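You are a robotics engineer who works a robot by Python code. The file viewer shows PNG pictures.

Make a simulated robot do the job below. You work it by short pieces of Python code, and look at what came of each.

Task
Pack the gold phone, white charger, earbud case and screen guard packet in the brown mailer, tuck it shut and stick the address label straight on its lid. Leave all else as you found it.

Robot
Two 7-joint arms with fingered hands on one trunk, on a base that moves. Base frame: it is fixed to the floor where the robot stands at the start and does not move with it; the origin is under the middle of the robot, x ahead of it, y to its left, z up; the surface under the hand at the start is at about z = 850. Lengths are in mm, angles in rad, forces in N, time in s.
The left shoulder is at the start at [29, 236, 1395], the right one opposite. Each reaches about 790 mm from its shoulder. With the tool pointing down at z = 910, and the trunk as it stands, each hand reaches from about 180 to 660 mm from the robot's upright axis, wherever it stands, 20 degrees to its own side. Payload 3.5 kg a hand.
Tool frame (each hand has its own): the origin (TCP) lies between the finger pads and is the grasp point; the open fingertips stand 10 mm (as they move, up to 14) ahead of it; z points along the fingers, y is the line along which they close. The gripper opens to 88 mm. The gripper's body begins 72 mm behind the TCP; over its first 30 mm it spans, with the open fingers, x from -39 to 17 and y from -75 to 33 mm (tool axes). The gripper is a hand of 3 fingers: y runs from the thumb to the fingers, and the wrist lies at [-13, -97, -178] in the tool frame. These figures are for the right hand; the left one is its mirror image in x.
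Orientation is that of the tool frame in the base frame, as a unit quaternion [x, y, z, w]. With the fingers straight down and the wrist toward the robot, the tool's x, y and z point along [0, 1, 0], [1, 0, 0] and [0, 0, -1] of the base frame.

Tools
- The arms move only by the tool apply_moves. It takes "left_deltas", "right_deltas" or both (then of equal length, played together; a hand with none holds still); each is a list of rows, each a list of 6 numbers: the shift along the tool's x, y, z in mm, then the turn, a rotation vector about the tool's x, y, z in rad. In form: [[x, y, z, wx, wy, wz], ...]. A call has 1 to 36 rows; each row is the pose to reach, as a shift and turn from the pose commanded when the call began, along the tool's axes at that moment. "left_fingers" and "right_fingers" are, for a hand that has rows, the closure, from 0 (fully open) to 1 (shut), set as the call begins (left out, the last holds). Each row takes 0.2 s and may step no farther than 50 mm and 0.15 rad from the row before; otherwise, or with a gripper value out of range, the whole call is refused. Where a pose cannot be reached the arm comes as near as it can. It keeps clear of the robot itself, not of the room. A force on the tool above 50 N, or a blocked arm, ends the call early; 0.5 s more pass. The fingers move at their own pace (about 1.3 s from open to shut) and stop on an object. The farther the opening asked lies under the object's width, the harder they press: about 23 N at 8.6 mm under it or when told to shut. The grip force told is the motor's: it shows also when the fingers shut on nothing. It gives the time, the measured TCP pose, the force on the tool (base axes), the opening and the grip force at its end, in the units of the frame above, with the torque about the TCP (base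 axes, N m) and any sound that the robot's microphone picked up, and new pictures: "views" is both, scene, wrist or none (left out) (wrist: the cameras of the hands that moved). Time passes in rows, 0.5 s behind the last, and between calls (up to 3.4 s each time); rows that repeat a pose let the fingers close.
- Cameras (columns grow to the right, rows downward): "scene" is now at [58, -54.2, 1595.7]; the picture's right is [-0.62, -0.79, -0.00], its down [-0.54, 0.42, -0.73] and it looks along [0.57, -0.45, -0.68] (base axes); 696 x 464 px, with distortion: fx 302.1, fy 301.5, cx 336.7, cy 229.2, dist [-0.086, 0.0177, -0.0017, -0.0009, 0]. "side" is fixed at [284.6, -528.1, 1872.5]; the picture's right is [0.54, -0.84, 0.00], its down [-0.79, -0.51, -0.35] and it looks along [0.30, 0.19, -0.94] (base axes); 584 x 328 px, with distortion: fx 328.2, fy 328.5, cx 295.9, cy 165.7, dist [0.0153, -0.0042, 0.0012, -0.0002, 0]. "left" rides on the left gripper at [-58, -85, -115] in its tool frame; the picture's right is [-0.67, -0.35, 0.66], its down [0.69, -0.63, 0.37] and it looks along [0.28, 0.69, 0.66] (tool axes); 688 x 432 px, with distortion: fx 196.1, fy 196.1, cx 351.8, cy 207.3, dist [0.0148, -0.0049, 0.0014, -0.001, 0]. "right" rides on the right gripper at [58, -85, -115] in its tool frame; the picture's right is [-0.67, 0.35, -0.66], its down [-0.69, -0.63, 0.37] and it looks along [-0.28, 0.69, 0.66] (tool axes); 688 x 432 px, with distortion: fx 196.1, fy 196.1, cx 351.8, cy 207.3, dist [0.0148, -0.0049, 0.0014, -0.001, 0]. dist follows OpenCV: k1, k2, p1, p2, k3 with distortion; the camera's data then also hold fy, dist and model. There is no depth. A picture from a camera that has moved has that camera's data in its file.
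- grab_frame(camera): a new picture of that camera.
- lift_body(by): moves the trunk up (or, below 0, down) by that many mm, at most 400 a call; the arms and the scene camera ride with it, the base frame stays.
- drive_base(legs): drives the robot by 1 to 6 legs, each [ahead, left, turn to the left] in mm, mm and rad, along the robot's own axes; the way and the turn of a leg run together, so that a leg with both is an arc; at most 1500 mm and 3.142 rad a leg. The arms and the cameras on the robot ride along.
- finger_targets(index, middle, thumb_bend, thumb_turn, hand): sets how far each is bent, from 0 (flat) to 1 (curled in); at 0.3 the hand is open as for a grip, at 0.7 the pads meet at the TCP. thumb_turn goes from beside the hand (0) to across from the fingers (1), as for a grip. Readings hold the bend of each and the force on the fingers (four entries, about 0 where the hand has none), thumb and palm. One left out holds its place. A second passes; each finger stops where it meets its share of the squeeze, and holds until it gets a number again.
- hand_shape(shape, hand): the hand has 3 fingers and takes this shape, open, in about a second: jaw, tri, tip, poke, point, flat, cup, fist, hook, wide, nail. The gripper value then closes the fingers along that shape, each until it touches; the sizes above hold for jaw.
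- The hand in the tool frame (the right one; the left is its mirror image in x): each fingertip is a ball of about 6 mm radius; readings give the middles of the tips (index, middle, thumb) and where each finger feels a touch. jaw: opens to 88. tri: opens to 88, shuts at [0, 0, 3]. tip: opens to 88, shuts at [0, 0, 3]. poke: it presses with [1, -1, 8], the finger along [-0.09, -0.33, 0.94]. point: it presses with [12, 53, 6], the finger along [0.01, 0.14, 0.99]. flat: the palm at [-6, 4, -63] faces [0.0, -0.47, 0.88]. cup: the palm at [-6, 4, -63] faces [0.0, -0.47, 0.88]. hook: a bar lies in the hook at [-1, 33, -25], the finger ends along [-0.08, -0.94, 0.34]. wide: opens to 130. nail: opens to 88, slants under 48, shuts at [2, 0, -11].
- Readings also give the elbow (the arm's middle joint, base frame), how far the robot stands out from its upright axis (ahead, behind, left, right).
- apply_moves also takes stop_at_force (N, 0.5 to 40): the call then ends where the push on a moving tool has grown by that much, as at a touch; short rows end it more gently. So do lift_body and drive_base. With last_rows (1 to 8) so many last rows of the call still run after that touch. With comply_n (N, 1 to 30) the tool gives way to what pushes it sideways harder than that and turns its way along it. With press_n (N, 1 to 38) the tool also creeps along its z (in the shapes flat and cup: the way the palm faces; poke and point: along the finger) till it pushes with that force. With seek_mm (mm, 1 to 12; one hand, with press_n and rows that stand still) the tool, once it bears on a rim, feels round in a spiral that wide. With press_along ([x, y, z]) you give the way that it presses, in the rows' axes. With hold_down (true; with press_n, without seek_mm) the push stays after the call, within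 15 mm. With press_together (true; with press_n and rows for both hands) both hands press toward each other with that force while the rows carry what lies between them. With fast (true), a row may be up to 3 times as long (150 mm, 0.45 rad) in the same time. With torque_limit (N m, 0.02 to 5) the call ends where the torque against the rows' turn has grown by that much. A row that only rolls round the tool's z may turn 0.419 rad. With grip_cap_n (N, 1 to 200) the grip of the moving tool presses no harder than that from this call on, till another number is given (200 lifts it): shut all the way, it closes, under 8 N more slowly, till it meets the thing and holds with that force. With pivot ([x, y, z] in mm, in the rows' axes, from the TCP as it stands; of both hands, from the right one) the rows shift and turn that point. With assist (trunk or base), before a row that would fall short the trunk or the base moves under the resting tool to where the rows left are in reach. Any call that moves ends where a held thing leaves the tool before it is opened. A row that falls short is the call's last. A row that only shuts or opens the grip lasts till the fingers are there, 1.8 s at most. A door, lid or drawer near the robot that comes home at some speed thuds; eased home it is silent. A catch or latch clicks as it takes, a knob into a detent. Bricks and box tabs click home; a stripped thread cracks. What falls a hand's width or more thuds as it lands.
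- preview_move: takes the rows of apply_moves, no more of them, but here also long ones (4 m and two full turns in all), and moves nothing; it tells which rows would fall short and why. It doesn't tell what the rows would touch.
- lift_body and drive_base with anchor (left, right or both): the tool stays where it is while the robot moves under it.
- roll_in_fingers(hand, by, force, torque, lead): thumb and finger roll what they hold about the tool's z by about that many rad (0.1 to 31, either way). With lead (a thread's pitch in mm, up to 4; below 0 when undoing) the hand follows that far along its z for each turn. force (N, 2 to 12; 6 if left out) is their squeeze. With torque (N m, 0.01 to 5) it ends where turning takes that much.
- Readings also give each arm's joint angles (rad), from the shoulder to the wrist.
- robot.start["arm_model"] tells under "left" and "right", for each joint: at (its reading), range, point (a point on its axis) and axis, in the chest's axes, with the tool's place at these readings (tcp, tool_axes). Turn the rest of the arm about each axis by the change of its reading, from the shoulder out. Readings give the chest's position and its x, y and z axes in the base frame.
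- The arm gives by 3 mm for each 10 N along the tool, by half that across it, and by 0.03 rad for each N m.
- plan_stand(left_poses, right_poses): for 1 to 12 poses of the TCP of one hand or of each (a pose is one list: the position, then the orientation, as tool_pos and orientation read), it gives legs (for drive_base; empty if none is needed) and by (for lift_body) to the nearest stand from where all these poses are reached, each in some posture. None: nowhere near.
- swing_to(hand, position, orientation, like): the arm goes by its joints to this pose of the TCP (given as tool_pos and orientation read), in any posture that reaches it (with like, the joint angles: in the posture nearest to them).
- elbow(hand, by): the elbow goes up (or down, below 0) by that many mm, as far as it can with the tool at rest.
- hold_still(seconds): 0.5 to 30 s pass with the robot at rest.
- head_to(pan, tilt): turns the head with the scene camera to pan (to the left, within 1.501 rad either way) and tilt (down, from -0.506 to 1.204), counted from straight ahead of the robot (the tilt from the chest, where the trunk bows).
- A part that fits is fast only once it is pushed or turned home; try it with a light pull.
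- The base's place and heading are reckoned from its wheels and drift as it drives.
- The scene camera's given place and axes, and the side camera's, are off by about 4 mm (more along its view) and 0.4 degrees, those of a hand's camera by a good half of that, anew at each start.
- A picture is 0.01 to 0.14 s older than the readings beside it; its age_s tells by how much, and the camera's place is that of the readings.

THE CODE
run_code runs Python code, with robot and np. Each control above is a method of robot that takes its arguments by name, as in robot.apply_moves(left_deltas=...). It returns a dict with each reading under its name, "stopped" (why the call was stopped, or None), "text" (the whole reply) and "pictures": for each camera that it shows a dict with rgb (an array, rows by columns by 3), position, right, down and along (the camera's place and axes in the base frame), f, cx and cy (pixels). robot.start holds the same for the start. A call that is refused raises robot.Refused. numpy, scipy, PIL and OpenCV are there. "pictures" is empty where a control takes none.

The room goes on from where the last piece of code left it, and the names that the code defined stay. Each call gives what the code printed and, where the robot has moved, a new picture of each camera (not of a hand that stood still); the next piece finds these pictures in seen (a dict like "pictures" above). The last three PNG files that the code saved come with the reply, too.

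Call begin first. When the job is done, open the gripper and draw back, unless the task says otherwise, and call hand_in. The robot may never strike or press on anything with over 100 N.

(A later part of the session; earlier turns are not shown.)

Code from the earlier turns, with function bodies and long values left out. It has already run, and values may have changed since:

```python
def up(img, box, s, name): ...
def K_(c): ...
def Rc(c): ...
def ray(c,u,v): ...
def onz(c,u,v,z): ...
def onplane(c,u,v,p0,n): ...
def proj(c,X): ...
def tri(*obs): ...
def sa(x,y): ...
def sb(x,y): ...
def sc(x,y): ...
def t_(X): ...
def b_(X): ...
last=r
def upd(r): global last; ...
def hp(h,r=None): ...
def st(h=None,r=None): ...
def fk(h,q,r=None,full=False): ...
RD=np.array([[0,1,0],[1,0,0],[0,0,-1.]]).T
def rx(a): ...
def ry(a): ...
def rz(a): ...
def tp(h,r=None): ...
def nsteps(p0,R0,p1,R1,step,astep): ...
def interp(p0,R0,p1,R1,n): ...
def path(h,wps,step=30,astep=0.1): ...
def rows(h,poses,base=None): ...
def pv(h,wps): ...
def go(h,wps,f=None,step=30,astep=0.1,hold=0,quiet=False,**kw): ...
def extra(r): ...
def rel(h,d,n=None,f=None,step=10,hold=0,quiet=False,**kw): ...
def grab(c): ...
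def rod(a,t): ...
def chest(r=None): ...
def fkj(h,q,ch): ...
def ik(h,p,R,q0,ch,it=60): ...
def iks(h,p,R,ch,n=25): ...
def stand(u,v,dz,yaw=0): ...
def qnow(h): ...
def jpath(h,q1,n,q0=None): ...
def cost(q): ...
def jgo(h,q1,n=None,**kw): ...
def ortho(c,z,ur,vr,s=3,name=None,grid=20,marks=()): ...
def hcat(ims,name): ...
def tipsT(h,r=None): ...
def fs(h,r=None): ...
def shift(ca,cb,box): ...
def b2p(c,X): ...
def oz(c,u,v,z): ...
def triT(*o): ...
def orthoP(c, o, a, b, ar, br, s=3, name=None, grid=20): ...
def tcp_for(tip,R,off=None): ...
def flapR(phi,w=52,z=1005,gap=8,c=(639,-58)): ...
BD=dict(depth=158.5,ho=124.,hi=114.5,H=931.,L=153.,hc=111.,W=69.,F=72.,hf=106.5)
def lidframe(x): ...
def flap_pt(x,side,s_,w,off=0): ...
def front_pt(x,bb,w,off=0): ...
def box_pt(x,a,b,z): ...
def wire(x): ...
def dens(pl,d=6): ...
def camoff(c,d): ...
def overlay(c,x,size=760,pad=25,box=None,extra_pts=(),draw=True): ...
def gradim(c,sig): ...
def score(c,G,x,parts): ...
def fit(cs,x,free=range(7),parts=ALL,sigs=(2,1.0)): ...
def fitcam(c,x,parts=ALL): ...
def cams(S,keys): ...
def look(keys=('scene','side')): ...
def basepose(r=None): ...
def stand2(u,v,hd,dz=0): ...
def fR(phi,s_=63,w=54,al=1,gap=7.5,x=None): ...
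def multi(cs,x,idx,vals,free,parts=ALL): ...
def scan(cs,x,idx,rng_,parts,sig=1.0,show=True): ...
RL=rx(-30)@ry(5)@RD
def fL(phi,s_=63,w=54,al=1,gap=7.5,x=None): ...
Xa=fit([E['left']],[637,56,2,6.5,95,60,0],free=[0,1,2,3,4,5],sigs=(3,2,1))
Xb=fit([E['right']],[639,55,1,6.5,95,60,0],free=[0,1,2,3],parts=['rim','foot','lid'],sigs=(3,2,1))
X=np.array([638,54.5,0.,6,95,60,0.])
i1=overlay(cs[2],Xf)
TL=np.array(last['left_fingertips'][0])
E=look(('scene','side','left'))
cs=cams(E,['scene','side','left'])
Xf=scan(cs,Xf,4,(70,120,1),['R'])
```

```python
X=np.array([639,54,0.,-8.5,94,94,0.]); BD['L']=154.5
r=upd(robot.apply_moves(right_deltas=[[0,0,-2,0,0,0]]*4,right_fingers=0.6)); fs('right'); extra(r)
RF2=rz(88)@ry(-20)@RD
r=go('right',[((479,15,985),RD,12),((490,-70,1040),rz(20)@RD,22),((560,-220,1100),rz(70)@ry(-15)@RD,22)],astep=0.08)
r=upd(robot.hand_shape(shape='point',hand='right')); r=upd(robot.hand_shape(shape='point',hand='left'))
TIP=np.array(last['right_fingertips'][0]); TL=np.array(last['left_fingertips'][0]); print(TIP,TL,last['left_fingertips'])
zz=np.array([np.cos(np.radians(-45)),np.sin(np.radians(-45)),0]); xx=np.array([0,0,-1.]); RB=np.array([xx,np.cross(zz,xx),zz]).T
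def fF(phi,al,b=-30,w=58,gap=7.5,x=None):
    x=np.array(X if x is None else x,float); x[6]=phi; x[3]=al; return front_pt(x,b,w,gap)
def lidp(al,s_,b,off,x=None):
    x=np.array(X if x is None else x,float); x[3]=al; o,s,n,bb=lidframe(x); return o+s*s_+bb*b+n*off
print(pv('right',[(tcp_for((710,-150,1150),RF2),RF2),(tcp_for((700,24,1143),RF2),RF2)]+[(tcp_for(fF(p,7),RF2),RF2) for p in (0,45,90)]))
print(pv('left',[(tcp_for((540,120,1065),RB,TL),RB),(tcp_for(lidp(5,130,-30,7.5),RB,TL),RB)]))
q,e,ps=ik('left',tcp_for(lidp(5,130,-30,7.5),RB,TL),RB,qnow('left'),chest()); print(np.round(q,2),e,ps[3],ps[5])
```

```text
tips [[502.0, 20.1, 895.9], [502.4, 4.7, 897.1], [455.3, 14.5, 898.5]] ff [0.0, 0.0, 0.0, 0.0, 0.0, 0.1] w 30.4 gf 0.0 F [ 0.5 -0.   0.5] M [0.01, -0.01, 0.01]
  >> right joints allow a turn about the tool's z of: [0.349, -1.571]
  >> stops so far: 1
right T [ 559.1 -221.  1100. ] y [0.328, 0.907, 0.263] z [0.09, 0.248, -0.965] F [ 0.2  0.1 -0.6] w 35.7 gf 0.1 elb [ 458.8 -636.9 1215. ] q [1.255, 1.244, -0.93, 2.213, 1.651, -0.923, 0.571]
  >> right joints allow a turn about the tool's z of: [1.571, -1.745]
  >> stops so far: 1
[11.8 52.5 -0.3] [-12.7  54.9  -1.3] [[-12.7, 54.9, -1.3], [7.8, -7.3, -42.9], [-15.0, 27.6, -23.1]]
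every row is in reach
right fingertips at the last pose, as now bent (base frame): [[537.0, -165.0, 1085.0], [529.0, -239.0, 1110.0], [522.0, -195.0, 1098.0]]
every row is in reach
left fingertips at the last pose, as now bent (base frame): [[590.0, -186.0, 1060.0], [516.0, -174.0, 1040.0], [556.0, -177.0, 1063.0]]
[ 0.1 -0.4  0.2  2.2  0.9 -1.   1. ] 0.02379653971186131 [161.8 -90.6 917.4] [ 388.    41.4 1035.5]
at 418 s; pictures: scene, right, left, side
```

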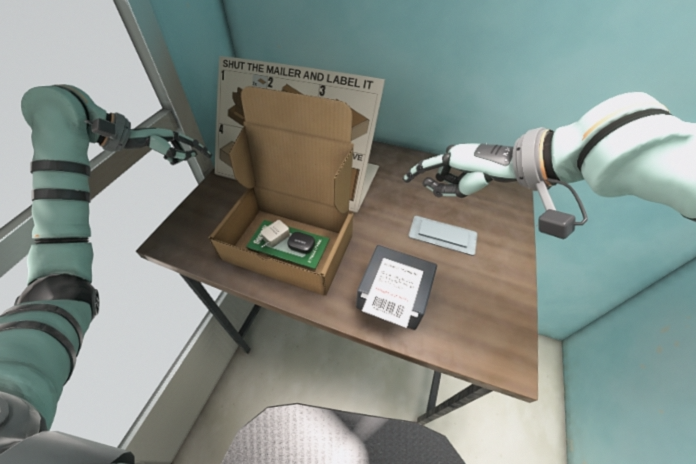

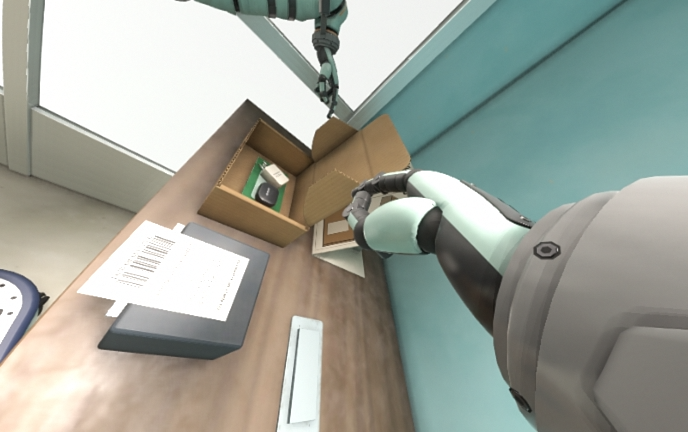

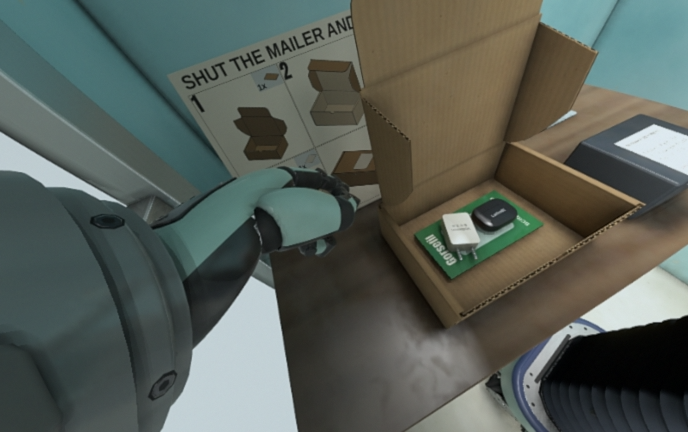

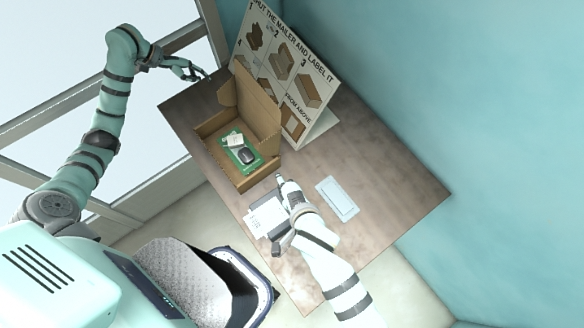

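```python
def tippath(h,off,wps,step=20,astep=0.08):
    p,R=tp(h); p=p+R@off; out=[]
    for w in wps:
        p1=np.array(w[0],float); R1=w[1]
        out+=interp(p,R,p1,R1,nsteps(p,R,p1,R1,w[2] if len(w)>2 else step,astep)); p,R=p1,R1
    return [(p-R@off,R) for p,R in out]
def gotip(h,off,wps,step=20,astep=0.08,hold=0,quiet=True,f=None,**kw):
    ps=tippath(h,off,wps,step,astep); ps+=[ps[-1]]*hold
    while ps:
        a={h+'_deltas':rows(h,ps[:36])}; ps=ps[36:]
        if f is not None: a[h+'_fingers']=f
        r=upd(robot.apply_moves(**a,**kw))
        if r['stopped']: break
    if not quiet: st(h); extra(r)
    elif r['stopped'] or 'reach' in r['text']: extra(r)
    return r
r=gotip('left',TL,[((530,215,1060),RL),((530,130,1065),RB),((560,28,1063),RB)],quiet=False); fs('left')
E=look(('scene','side','left','right')); cs=cams(E,['scene','left','right'])
Xf=fit(cs,X,free=[0,1,2,3],sigs=(1.3,.8)); print(Xf)
hcat([overlay(c,Xf) for c in (cs[0],cs[2])],'a.png')
```

```text
left T [ 519.   -10.7 1049.3] y [0.712, 0.702, 0.0] z [0.702, -0.712, -0.005] F [0.6 0.2 0.6] w 80.8 gf 0.0 elb [ 78.5   2.8 893.8] q [-0.087, -0.007, -0.072, 2.368, 0.716, -0.815, 1.365]
  >> left joints allow a turn about the tool's z of: [5.236, -0.524]
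  >> stops so far: 1
  tips [[555.9, 25.5, 1061.6], [481.2, 18.8, 1041.1], [521.7, 22.6, 1064.5]] ff [0.0, 0.1, 0.0, 0.0, 0.1, 0.0] w 80.8 gf 0.0 F [0.6 0.2 0.6] M [-0.02, 0.0, -0.01]
[639.9  55.6   0.1  -7.2  94.   94.    0. ]
at 424 s; pictures: scene, left, side, a.png
```

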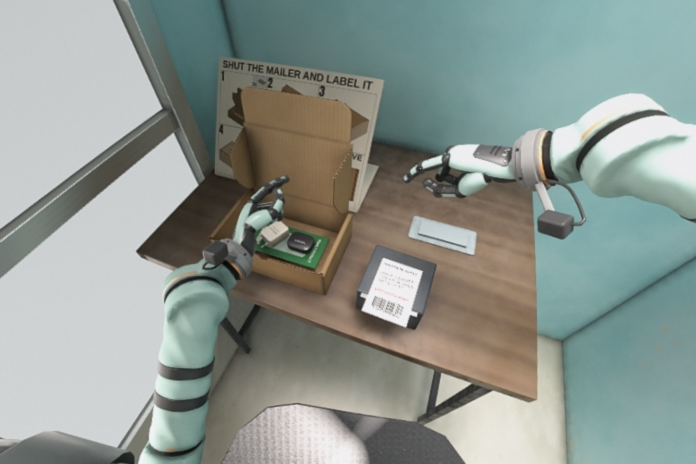

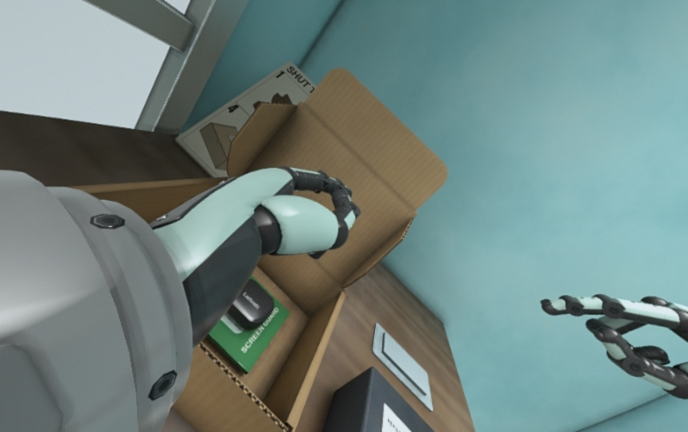

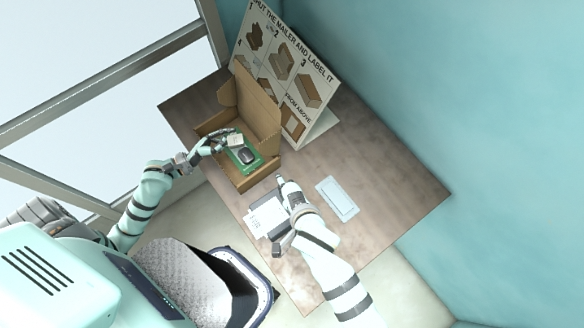

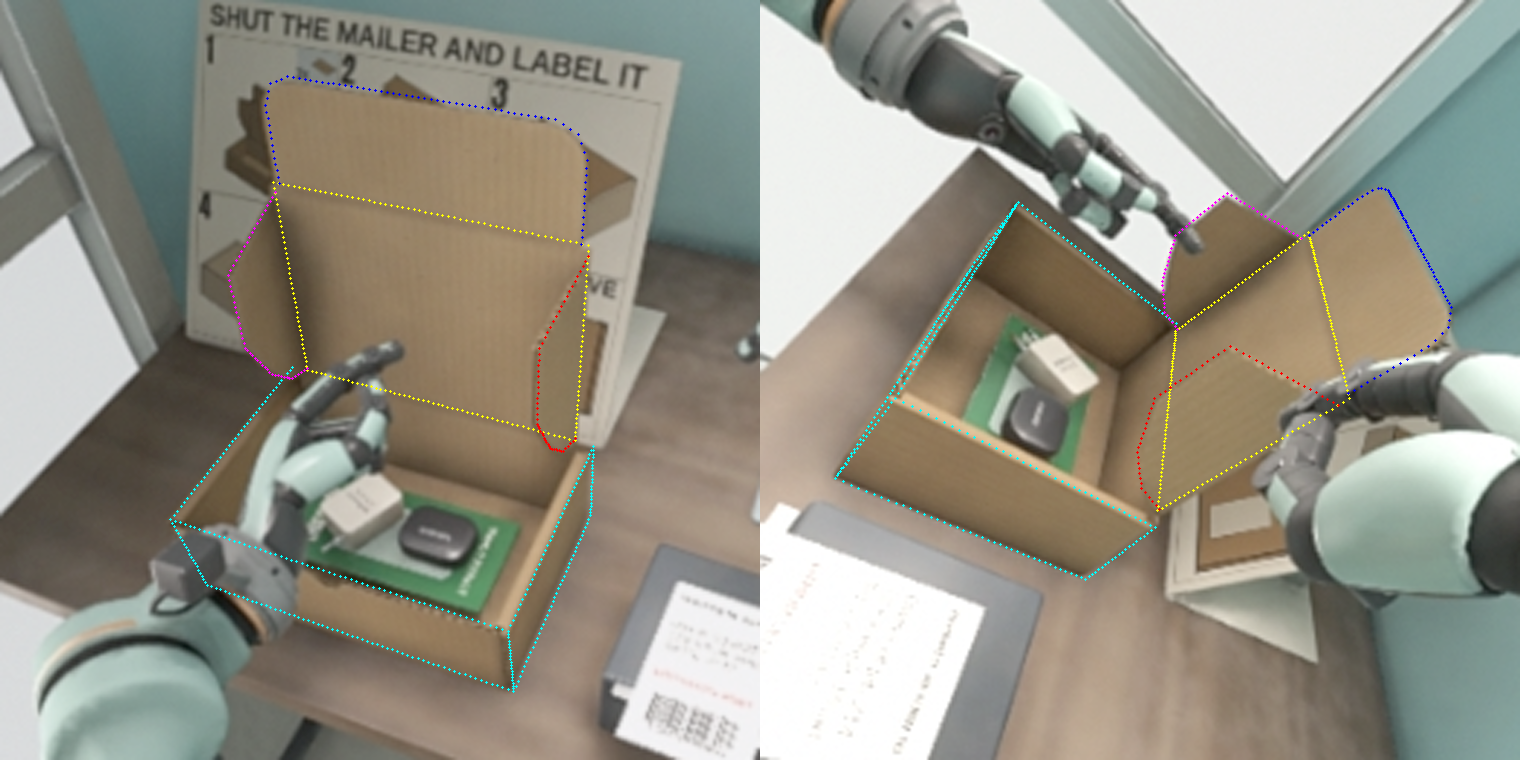

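```python
X=np.array([640,55,0.,-7.5,94,94,0.])
TL=np.array(last['left_fingertips'][0]); TIP=np.array(last['right_fingertips'][0])
r=gotip('left',TL,[(lidp(5,132,-30,7.5),RB,10)]); fs('left')
r=gotip('right',TIP,[((690,-170,1160),RF2),((700,-100,1160),RF2),((700,24,1146),RF2)],quiet=False); fs('right')
for ph,al in ((0,-6),(0,3),(12,6),(28,7)):
    r=gotip('right',TIP,[(fF(ph,al),RF2,4)],hold=2); print(ph,al); fs('right'); fs('left')
    if r['stopped'] or max(r['right_finger forces'])>8: break
E=look(('scene','side','left','right')); cs=cams(E,['scene','side','right'])
Xf=scan(cs,X,3,(-10,25,0.5),['lid','R','L']); Xf=scan(cs,Xf,6,(-10,60,1),['F'])
hcat([overlay(c,Xf) for c in (cs[0],cs[2])],'a.png')
```

```text
tips [[621.3, 23.7, 1063.4], [546.7, 16.3, 1043.0], [587.2, 20.7, 1066.3]] ff [0.1, 0.0, 0.1, 0.1, 0.0, 0.0] w 80.8 gf 0.1 F [-0.7  0.2  0.2] M [0.01, 0.03, 0.0]
right T [ 709.9  -26.3 1126.5] y [0.04, 0.939, 0.34] z [0.01, 0.34, -0.94] F [-0.2 -0.7 -0.6] w 80.7 gf 0.0 elb [ 518.  -382.4 1202.6] q [1.569, 0.38, -0.866, 0.813, 2.194, -1.194, -0.417]
  >> right joints allow a turn about the tool's z of: [2.269, -0.175]
  >> stops so far: 1
  tips [[700.2, 23.4, 1144.7], [716.8, -48.4, 1169.9], [695.6, -8.9, 1157.2]] ff [0.0, 0.0, 0.0, 0.1, 0.1, 0.0] w 80.7 gf 0.0 F [-0.2 -0.7 -0.6] M [0.01, 0.0, 0.03]
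0 -6
  tips [[669.8, 25.2, 1143.6], [686.8, -46.4, 1168.8], [665.4, -7.2, 1156.0]] ff [0.0, 0.0, 0.0, 0.0, 0.0, 0.1] w 80.7 gf 0.0 F [-0.6  0.5  0.4] M [-0.04, 0.02, -0.02]
  tips [[620.3, 24.8, 1064.6], [545.7, 17.4, 1044.2], [586.2, 21.7, 1067.5]] ff [0.0, 0.1, 0.0, 0.0, 0.1, 0.1] w 80.8 gf 0.0 F [-0.9 -0.  -0.6] M [0.0, 0.0, -0.01]
0 3
  tips [[636.2, 24.5, 1144.7], [653.3, -47.1, 1170.0], [631.8, -7.8, 1157.3]] ff [0.0, 0.1, 0.0, 0.0, 0.5, 0.1] w 80.7 gf 0.1 F [ 0.3 -0.1 -0.1] M [0.03, 0.03, -0.01]
  tips [[620.4, 24.8, 1064.5], [545.8, 17.4, 1044.1], [586.3, 21.8, 1067.4]] ff [0.0, 0.0, 0.0, 0.0, 0.0, 0.1] w 80.8 gf 0.0 F [-0.5  0.3 -0.7] M [0.0, -0.03, 0.01]
12 6
  tips [[615.0, 25.3, 1142.7], [632.2, -46.6, 1167.1], [610.6, -7.2, 1154.8]] ff [0.0, 0.0, 0.0, 0.0, 2.4, 0.0] w 80.7 gf 0.0 F [ 3.2 -0.  -1. ] M [0.01, 0.06, -0.06]
  tips [[618.8, 24.9, 1063.5], [545.0, 17.0, 1044.0], [585.5, 21.6, 1067.5]] ff [3.3, 0.0, 0.0, 0.0, 0.0, 0.0] w 80.8 gf 0.0 F [-2.9 -0.2  0.3] M [0.0, -0.03, 0.04]
28 7
  tips [[593.6, 26.0, 1139.0], [609.9, -46.2, 1164.1], [588.6, -6.7, 1151.5]] ff [2.2, 0.0, 0.0, 0.0, 1.7, 0.0] w 80.7 gf 0.1 F [3.8 0.7 1.6] M [0.02, 0.12, -0.1]
  tips [[620.4, 24.9, 1062.6], [544.7, 16.3, 1042.8], [585.2, 20.8, 1066.2]] ff [4.2, 0.0, 0.0, 0.0, 0.1, 0.0] w 0.2 gf 0.0 F [-3.4 -1.6 -1.9] M [-0.07, 0.04, 0.09]
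idx 3 [(6.0, 195.2), (8.5, 190.4), (-9.0, 189.0)]
idx 6 [(22.0, 68.1), (18.0, 64.3), (-3.0, 51.8)]
at 439 s; pictures: scene, right, left, side, a.png
```

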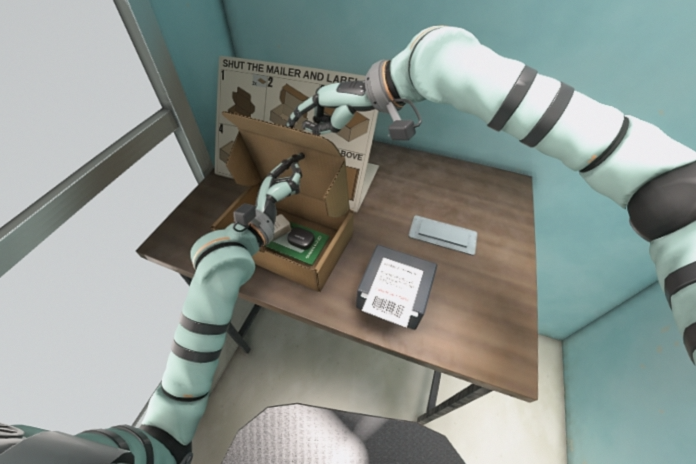

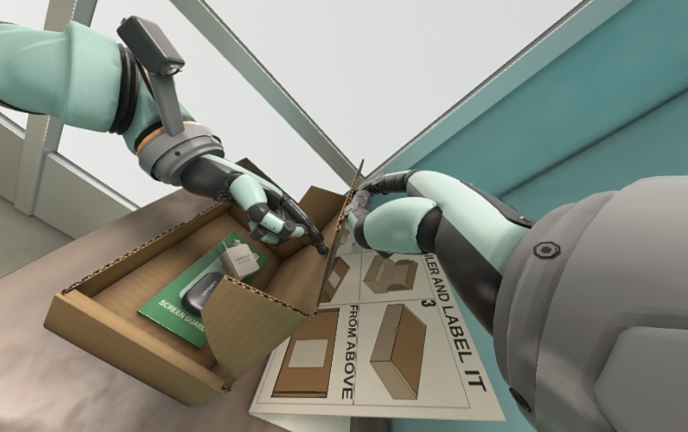

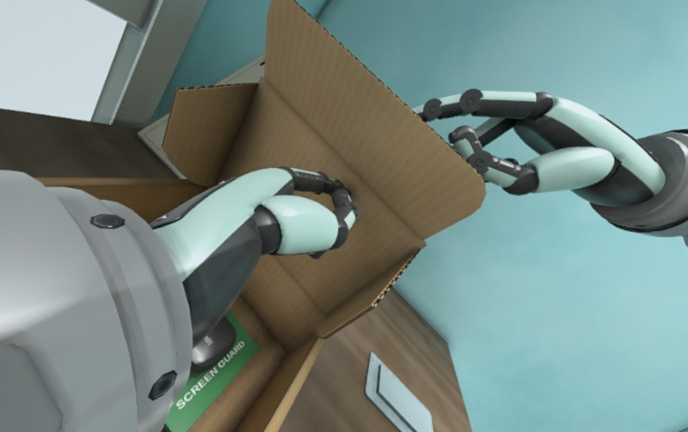

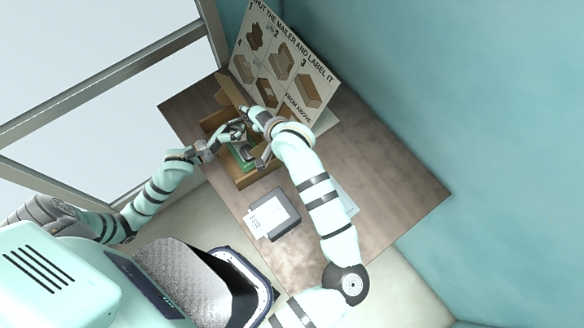

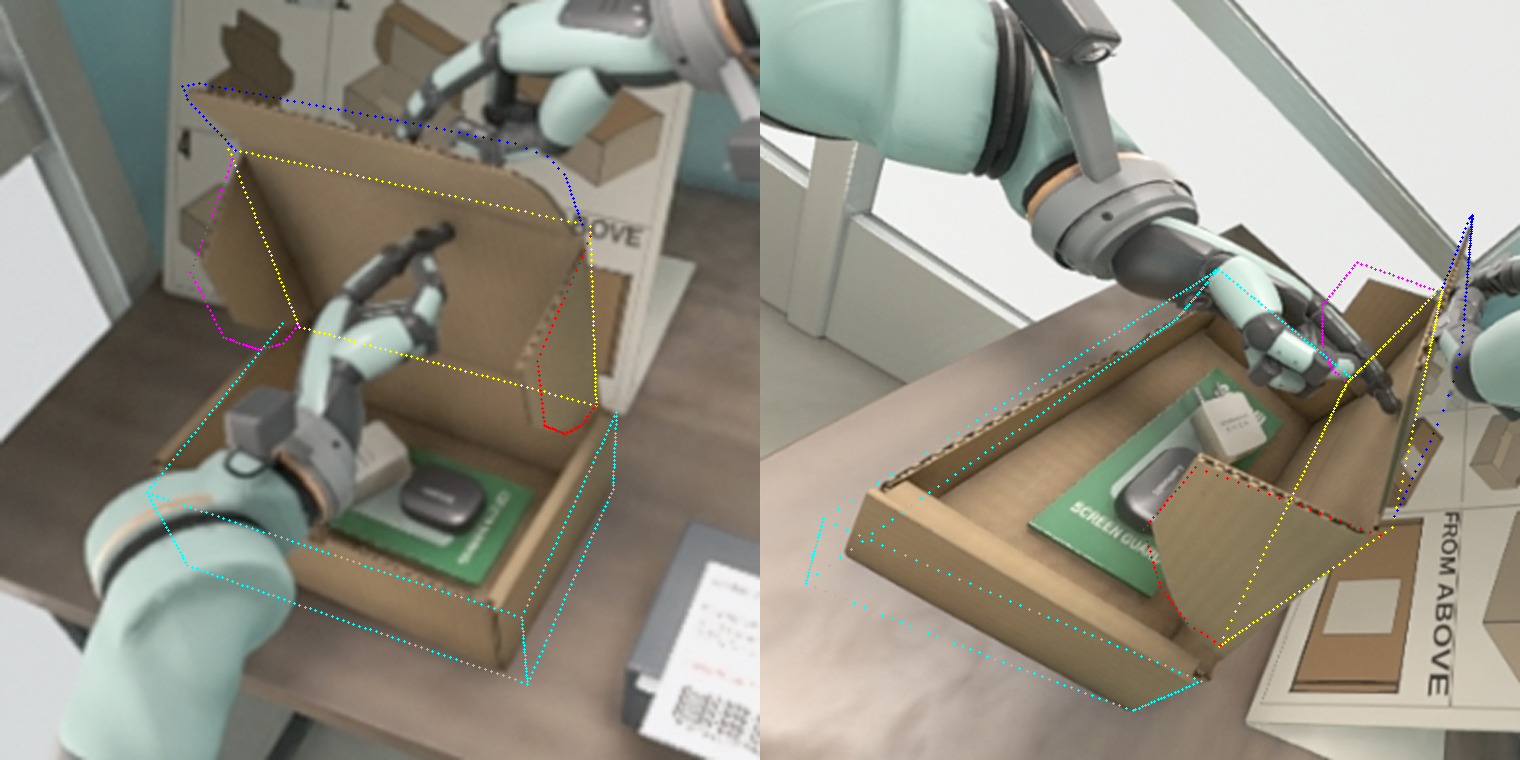

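```python
Xf=fit(cs,[646,60,-4,8,94,94,25],free=[0,1,2],parts=['rim','foot'],sigs=(2,1)); 
Xf=scan(cs,Xf,3,(-10,25,0.5),['lid','R','L']); Xf=scan(cs,Xf,6,(-10,60,1),['F']); print(Xf)
hcat([overlay(c,Xf) for c in (cs[0],cs[2])],'a.png')
```

```text
idx 3 [(9.0, 244.8), (14.5, 188.0), (3.5, 187.7)]
idx 6 [(27.0, 94.6), (8.0, 64.0), (14.0, 59.0)]
[653.5  53.1  -4.9   9.   94.   94.   27. ]
at 439 s; pictures: a.png
```

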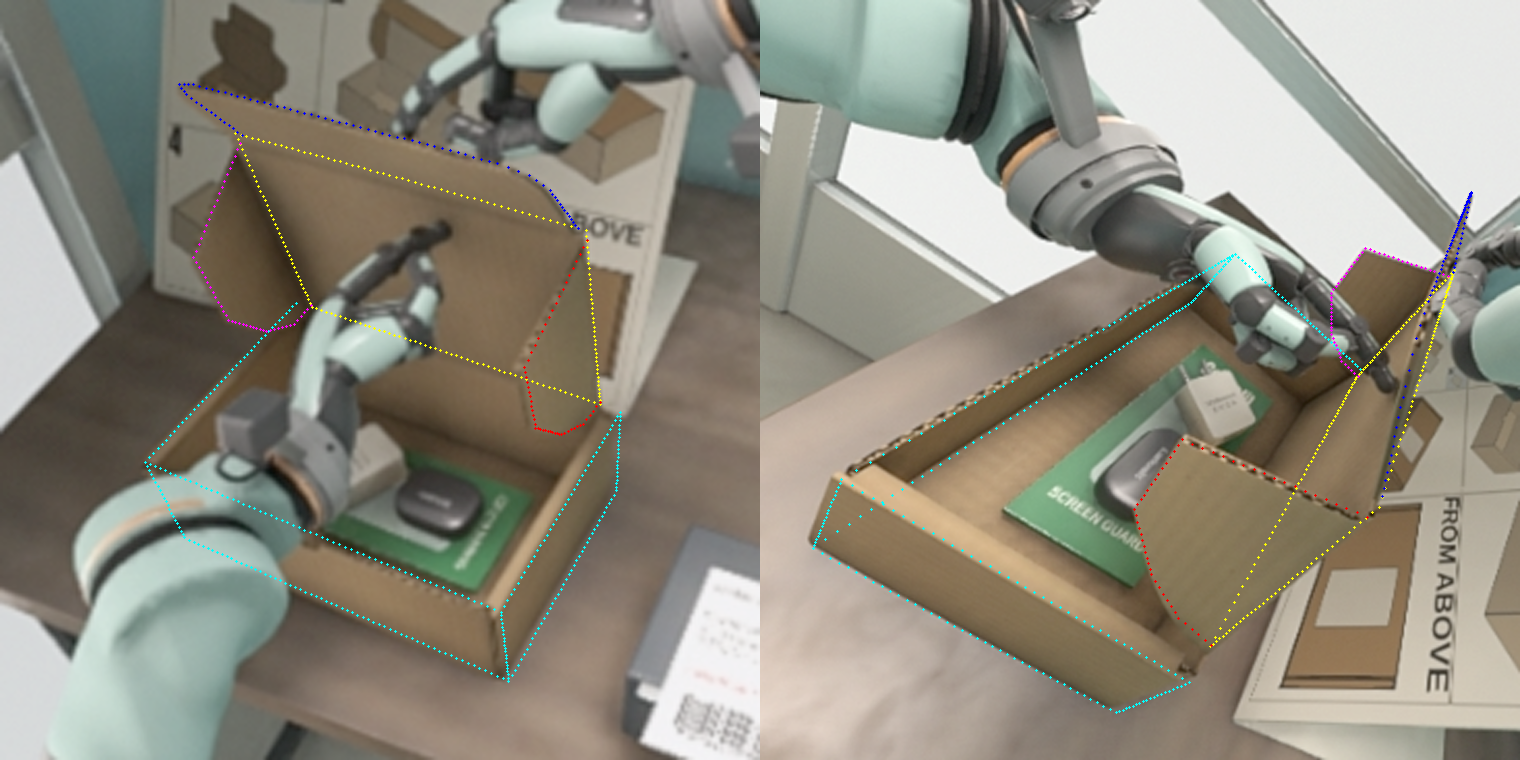

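```python
X=np.array([653.5,53,-4.9,9,94,94,27.])
for ph in (40,53,66):
    r=gotip('right',TIP,[(fF(ph,9,b=-28,w=57),RF2,4)],hold=2); print(ph); fs('right'); fs('left')
    if r['stopped'] or max(r['right_finger forces'])>8: break
E=look(('scene','side','left','right')); cs=cams(E,['scene','side','right'])
Xf=fit(cs,X,free=[0,1,2],parts=['rim','foot'],sigs=(2,1)); 
Xf=scan(cs,Xf,3,(-10,25,0.5),['lid','R','L']); Xf=scan(cs,Xf,6,(30,90,1),['F']); print(Xf)
hcat([overlay(c,Xf) for c in (cs[0],cs[2])],'a.png')
```

```text
40
  tips [[588.0, 29.0, 1128.2], [605.2, -42.3, 1152.4], [585.1, -3.1, 1139.8]] ff [4.4, 0.0, 0.1, 0.1, 0.1, 0.0] w 0.2 gf 0.0 F [ 1.9 -1.   5.1] M [0.26, 0.08, -0.06]
  tips [[621.5, 28.2, 1062.7], [544.9, 16.6, 1042.6], [585.4, 21.2, 1065.9]] ff [3.6, 0.0, 0.0, 0.0, 0.0, 0.0] w 0.2 gf 0.1 F [-3.2  1.1 -3.3] M [-0.09, 0.02, 0.14]
53
  tips [[578.2, 30.5, 1120.4], [595.4, -41.5, 1145.3], [575.6, -2.2, 1132.4]] ff [4.4, 0.1, 0.0, 0.1, 0.1, 0.0] w 0.2 gf 0.1 F [ 0.5 -0.3  4.9] M [0.29, 0.06, 0.0]
  tips [[619.2, 23.9, 1063.5], [545.1, 16.4, 1043.0], [585.5, 21.1, 1066.4]] ff [2.3, 0.1, 0.1, 0.1, 0.0, 0.0] w 80.8 gf 0.0 F [-2.5  0.9  0. ] M [-0.04, -0.0, 0.11]
66
  tips [[573.5, 31.7, 1103.2], [592.2, -39.4, 1130.2], [571.7, -0.4, 1117.5]] ff [4.2, 0.0, 0.0, 0.0, 0.1, 0.0] w 0.2 gf 0.1 F [-1.8 -1.   4.4] M [0.27, 0.02, 0.02]
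  tips [[621.6, 23.9, 1063.3], [546.3, 15.8, 1044.5], [586.7, 20.2, 1068.0]] ff [0.8, 0.0, 0.0, 0.0, 0.0, 0.0] w 80.8 gf 0.0 F [-0.8 -1.   0.9] M [-0.02, 0.0, 0.04]
idx 3 [(10.0, 234.1), (24.0, 182.6), (2.0, 179.1)]
idx 6 [(62.0, 91.0), (54.0, 69.7), (44.0, 61.0)]
[655.1  56.   -4.3  10.   94.   94.   62. ]
at 444 s; pictures: scene, right, left, side, a.png
```

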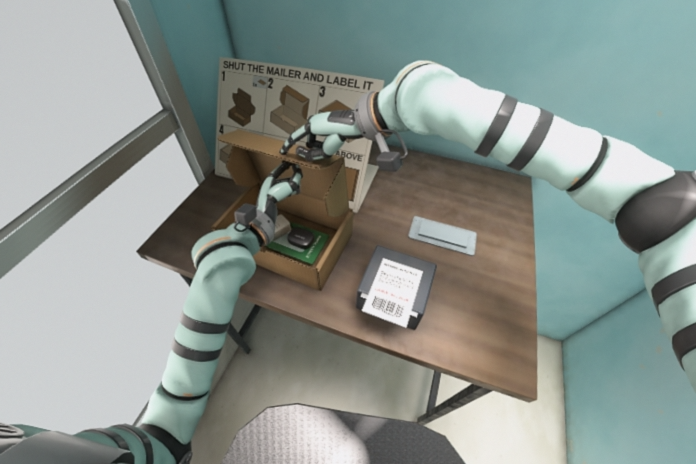

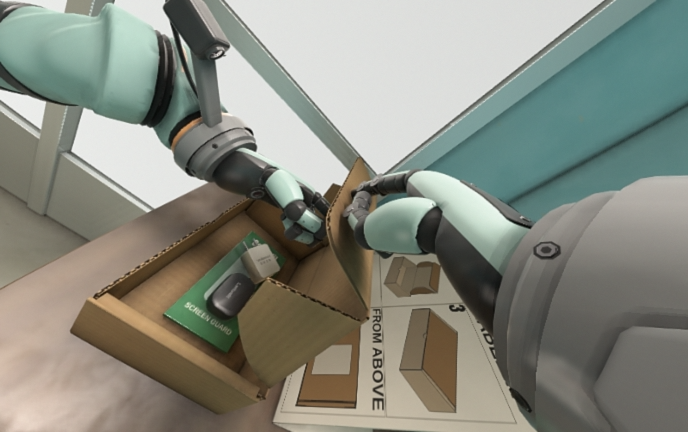

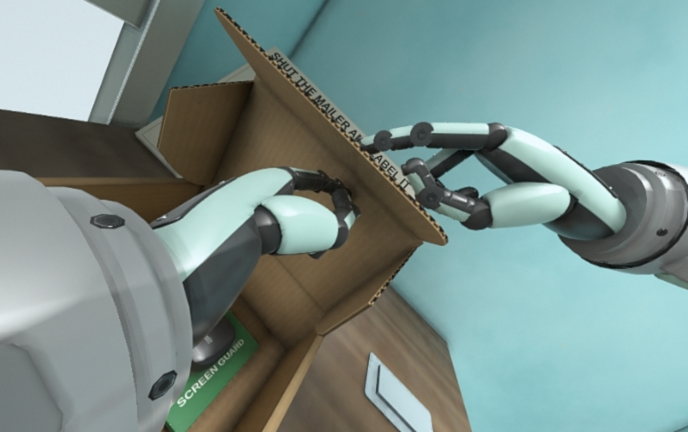

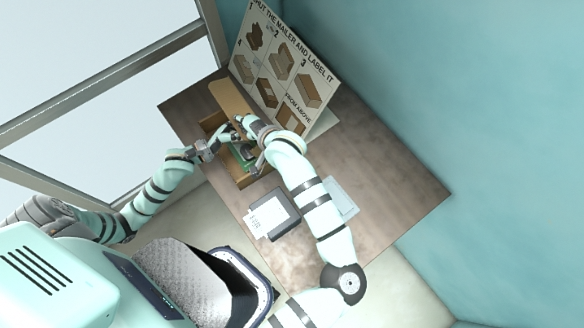

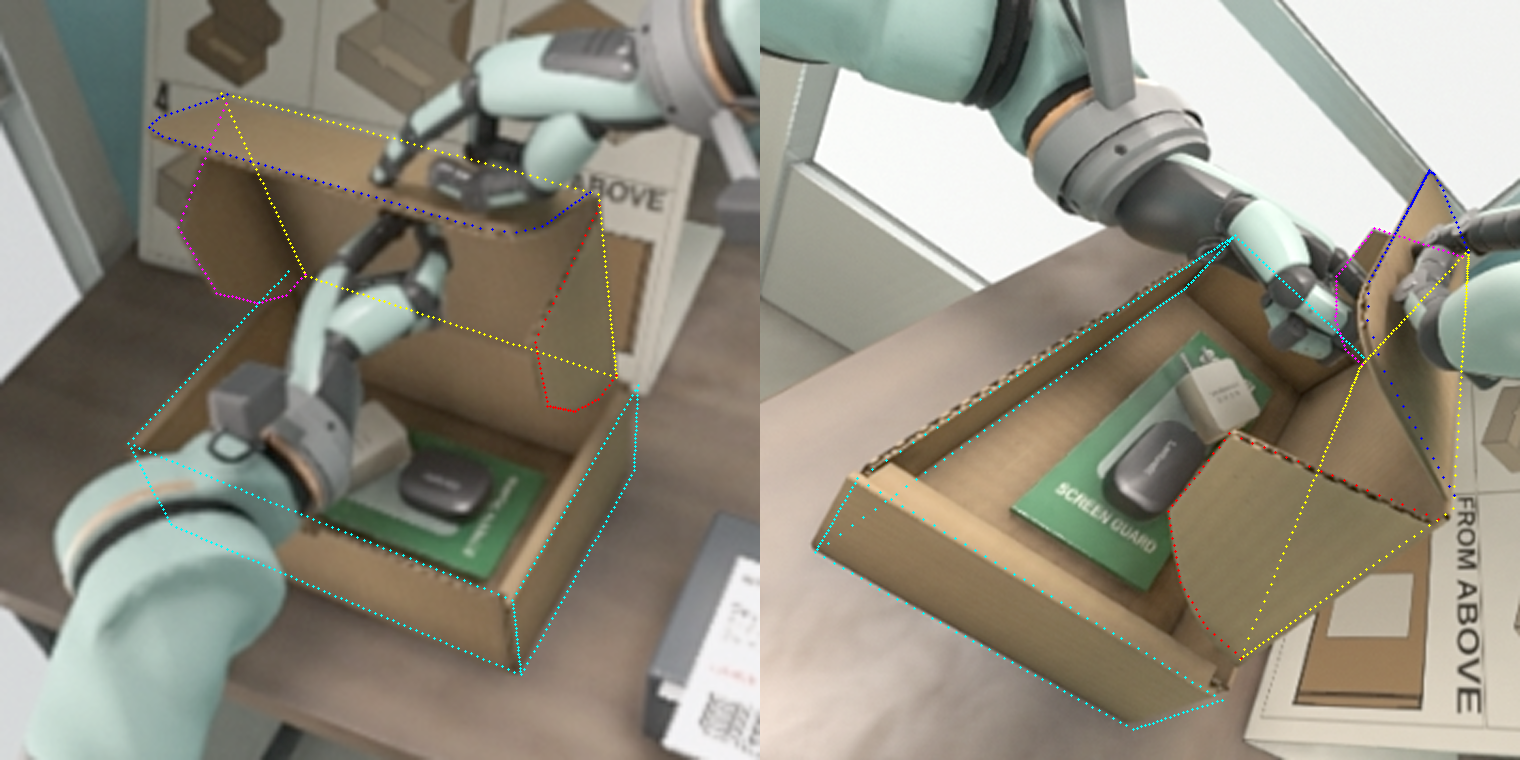

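```python
X=np.array([655,55,-4.4,10,94,94,64.])
r=gotip('left',TL,[((590,26,1050),RB,8),((500,40,1040),RB,15)]); fs('left'); fs('right')
for ph in (77,88,97):
    r=gotip('right',TIP,[(fF(ph,11,b=-26,w=55),RF2,4)],hold=2); print(ph); fs('right')
    if r['stopped'] or max(r['right_finger forces'])>8: break
E=look(('scene','side','left','right')); cs=cams(E,['scene','side','right','left'])
Xf=fit(cs[:3],X,free=[0,1,2],parts=['rim','foot'],sigs=(2,1)); 
Xf=scan(cs,Xf,3,(-10,30,0.5),['lid','R','L']); Xf=scan(cs,Xf,6,(60,120,1),['F']); print(Xf)
hcat([overlay(c,Xf) for c in (cs[0],cs[2])],'a.png')
```

```text
tips [[500.6, 41.0, 1035.3], [425.5, 33.0, 1016.1], [465.8, 37.4, 1039.8]] ff [0.0, 0.0, 0.1, 0.0, 0.0, 0.1] w 80.8 gf 0.1 F [-0.4 -0.1  0.1] M [0.03, -0.01, 0.01]
  tips [[573.3, 32.3, 1103.2], [590.5, -38.6, 1129.3], [570.0, 0.3, 1116.4]] ff [2.6, 0.0, 0.0, 0.1, 0.0, 0.1] w 80.5 gf 0.1 F [0.2 1.1 3.4] M [0.14, 0.03, -0.01]
77
  tips [[569.1, 34.3, 1092.3], [585.9, -37.6, 1119.0], [566.0, 1.7, 1106.3]] ff [3.5, 0.0, 0.0, 0.0, 0.1, 0.0] w 0.0 gf 0.2 F [-0.9 -0.7  3.5] M [0.2, 0.05, 0.03]
88
  tips [[568.6, 36.4, 1083.7], [585.7, -35.7, 1108.6], [565.6, 3.5, 1096.0]] ff [3.9, 0.0, 0.0, 0.0, 0.1, 0.1] w 0.0 gf 0.1 F [-0.2 -1.2  3.5] M [0.23, 0.05, 0.09]
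97
  tips [[570.9, 35.1, 1073.7], [587.7, -36.7, 1098.3], [567.6, 2.5, 1085.7]] ff [4.0, 0.1, 0.0, 0.0, 0.0, 0.0] w 80.6 gf 0.0 F [-1.7 -1.1  4.8] M [0.19, -0.02, 0.07]
idx 3 [(11.5, 294.3), (16.0, 241.9), (0.0, 232.2)]
idx 6 [(93.0, 142.4), (74.0, 96.5), (85.0, 95.6)]
[655.7  56.1  -4.3  11.5  94.   94.   93. ]
at 452 s; pictures: scene, right, left, side, a.png
```

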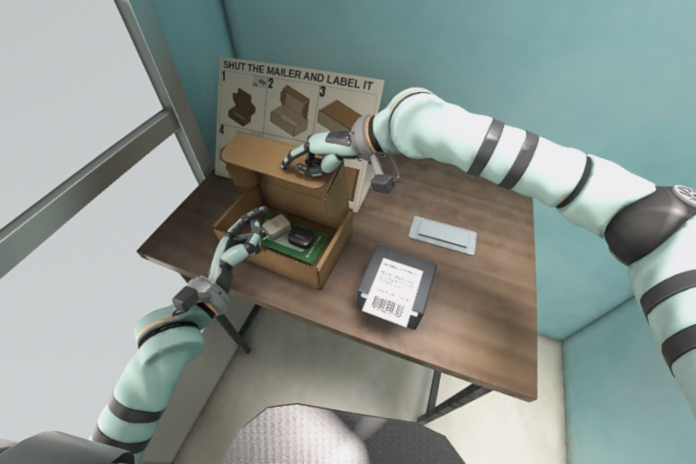

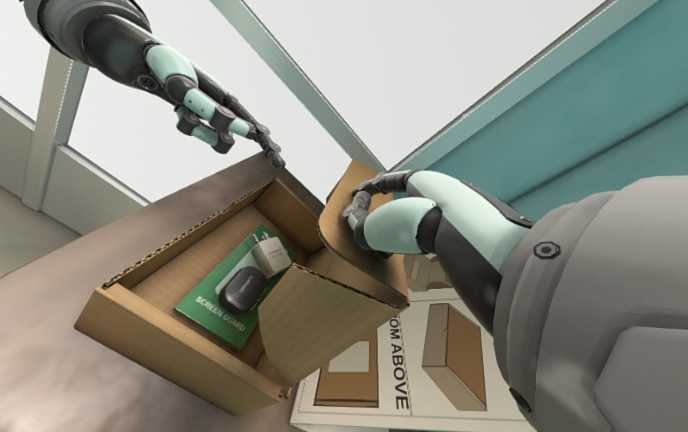

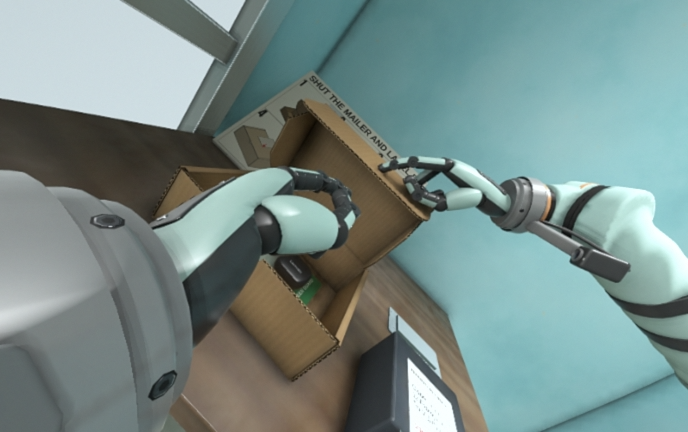

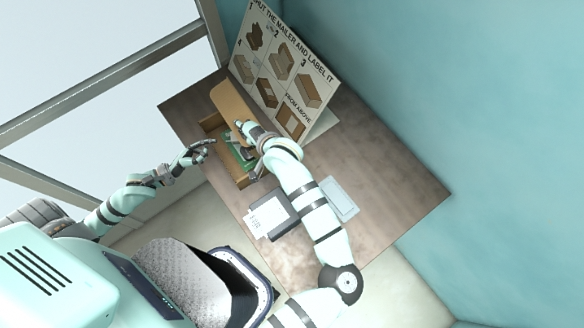

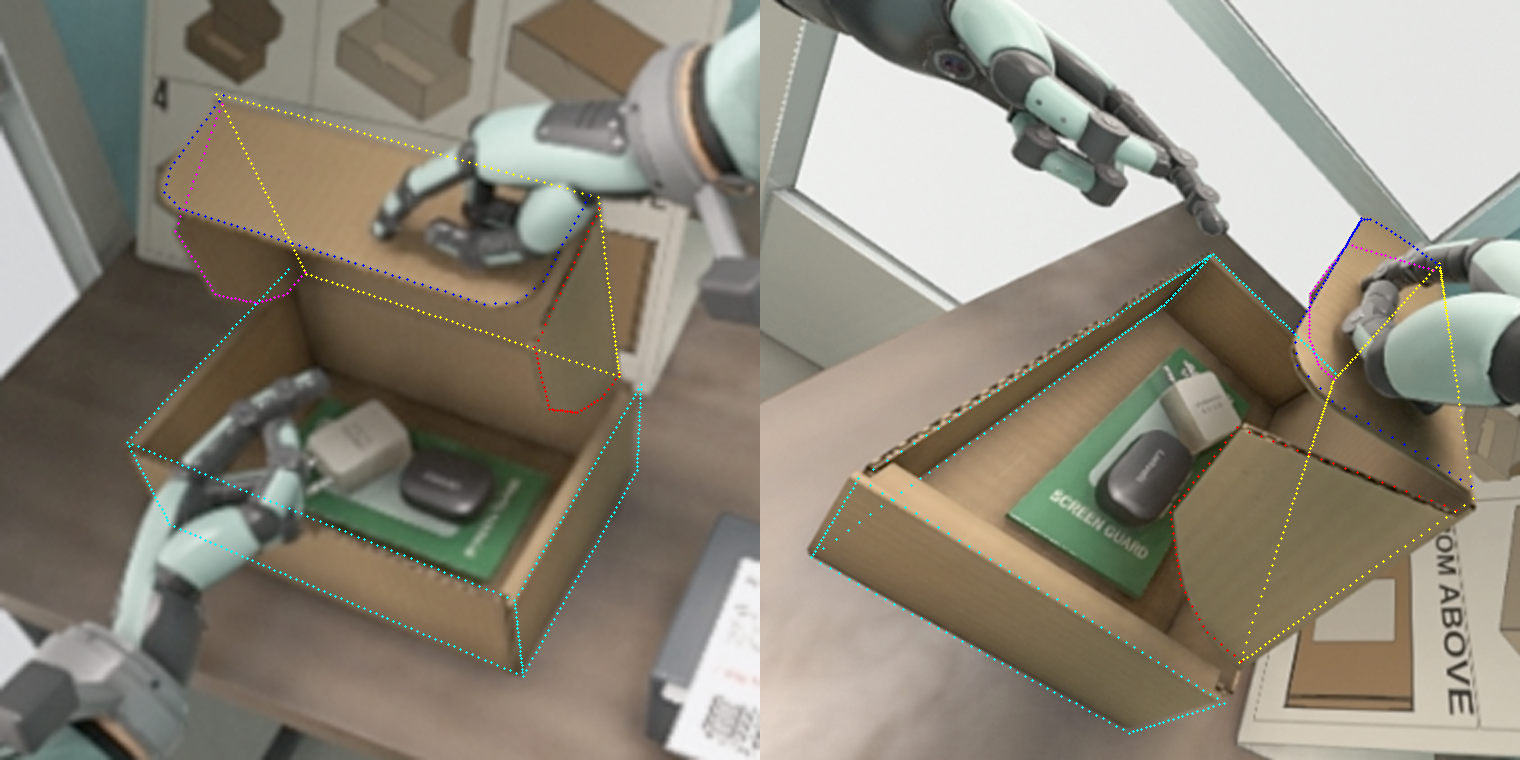

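```python
X=np.array([655.5,55.5,-4.3,11.5,94,94,93.]); EA=E
r=gotip('right',TIP,[(fF(ph,al,b=-26,w=56,gap=g),RF2,6) for ph,al,g in ((80,10,8),(65,8,8),(50,6,9),(40,5,14))]+[((600,-20,1175),RF2,15),((600,-150,1130),RF2,20)]); fs('right')
r=upd(robot.hold_still(seconds=2))
E=look(('scene','side','left','right')); cs=cams(E,['scene','side','right','left'])
Xf=fit(cs[:3],X,free=[0,1,2],parts=['rim','foot'],sigs=(2,1)); 
Xf=scan(cs,Xf,3,(-10,30,0.5),['lid','R','L']); Xf=scan(cs,Xf,6,(20,100,1),['F']); print(Xf); EB=E; XB=Xf
hcat([overlay(c,Xf) for c in (cs[3],cs[2])],'a.png')
```

```text
tips [[600.3, -147.7, 1127.7], [616.7, -219.4, 1153.9], [596.7, -180.4, 1140.7]] ff [0.0, 0.0, 0.1, 0.0, 0.1, 0.1] w 80.6 gf 0.1 F [1.3 0.2 0.7] M [0.03, -0.01, 0.0]
idx 3 [(0.5, 279.1), (7.0, 205.8), (21.5, 171.7)]
idx 6 [(60.0, 139.0), (99.0, 66.0), (93.0, 63.5)]
[654.8  56.2  -4.7   0.5  94.   94.   60. ]
at 460 s; pictures: scene, right, side, a.png
```

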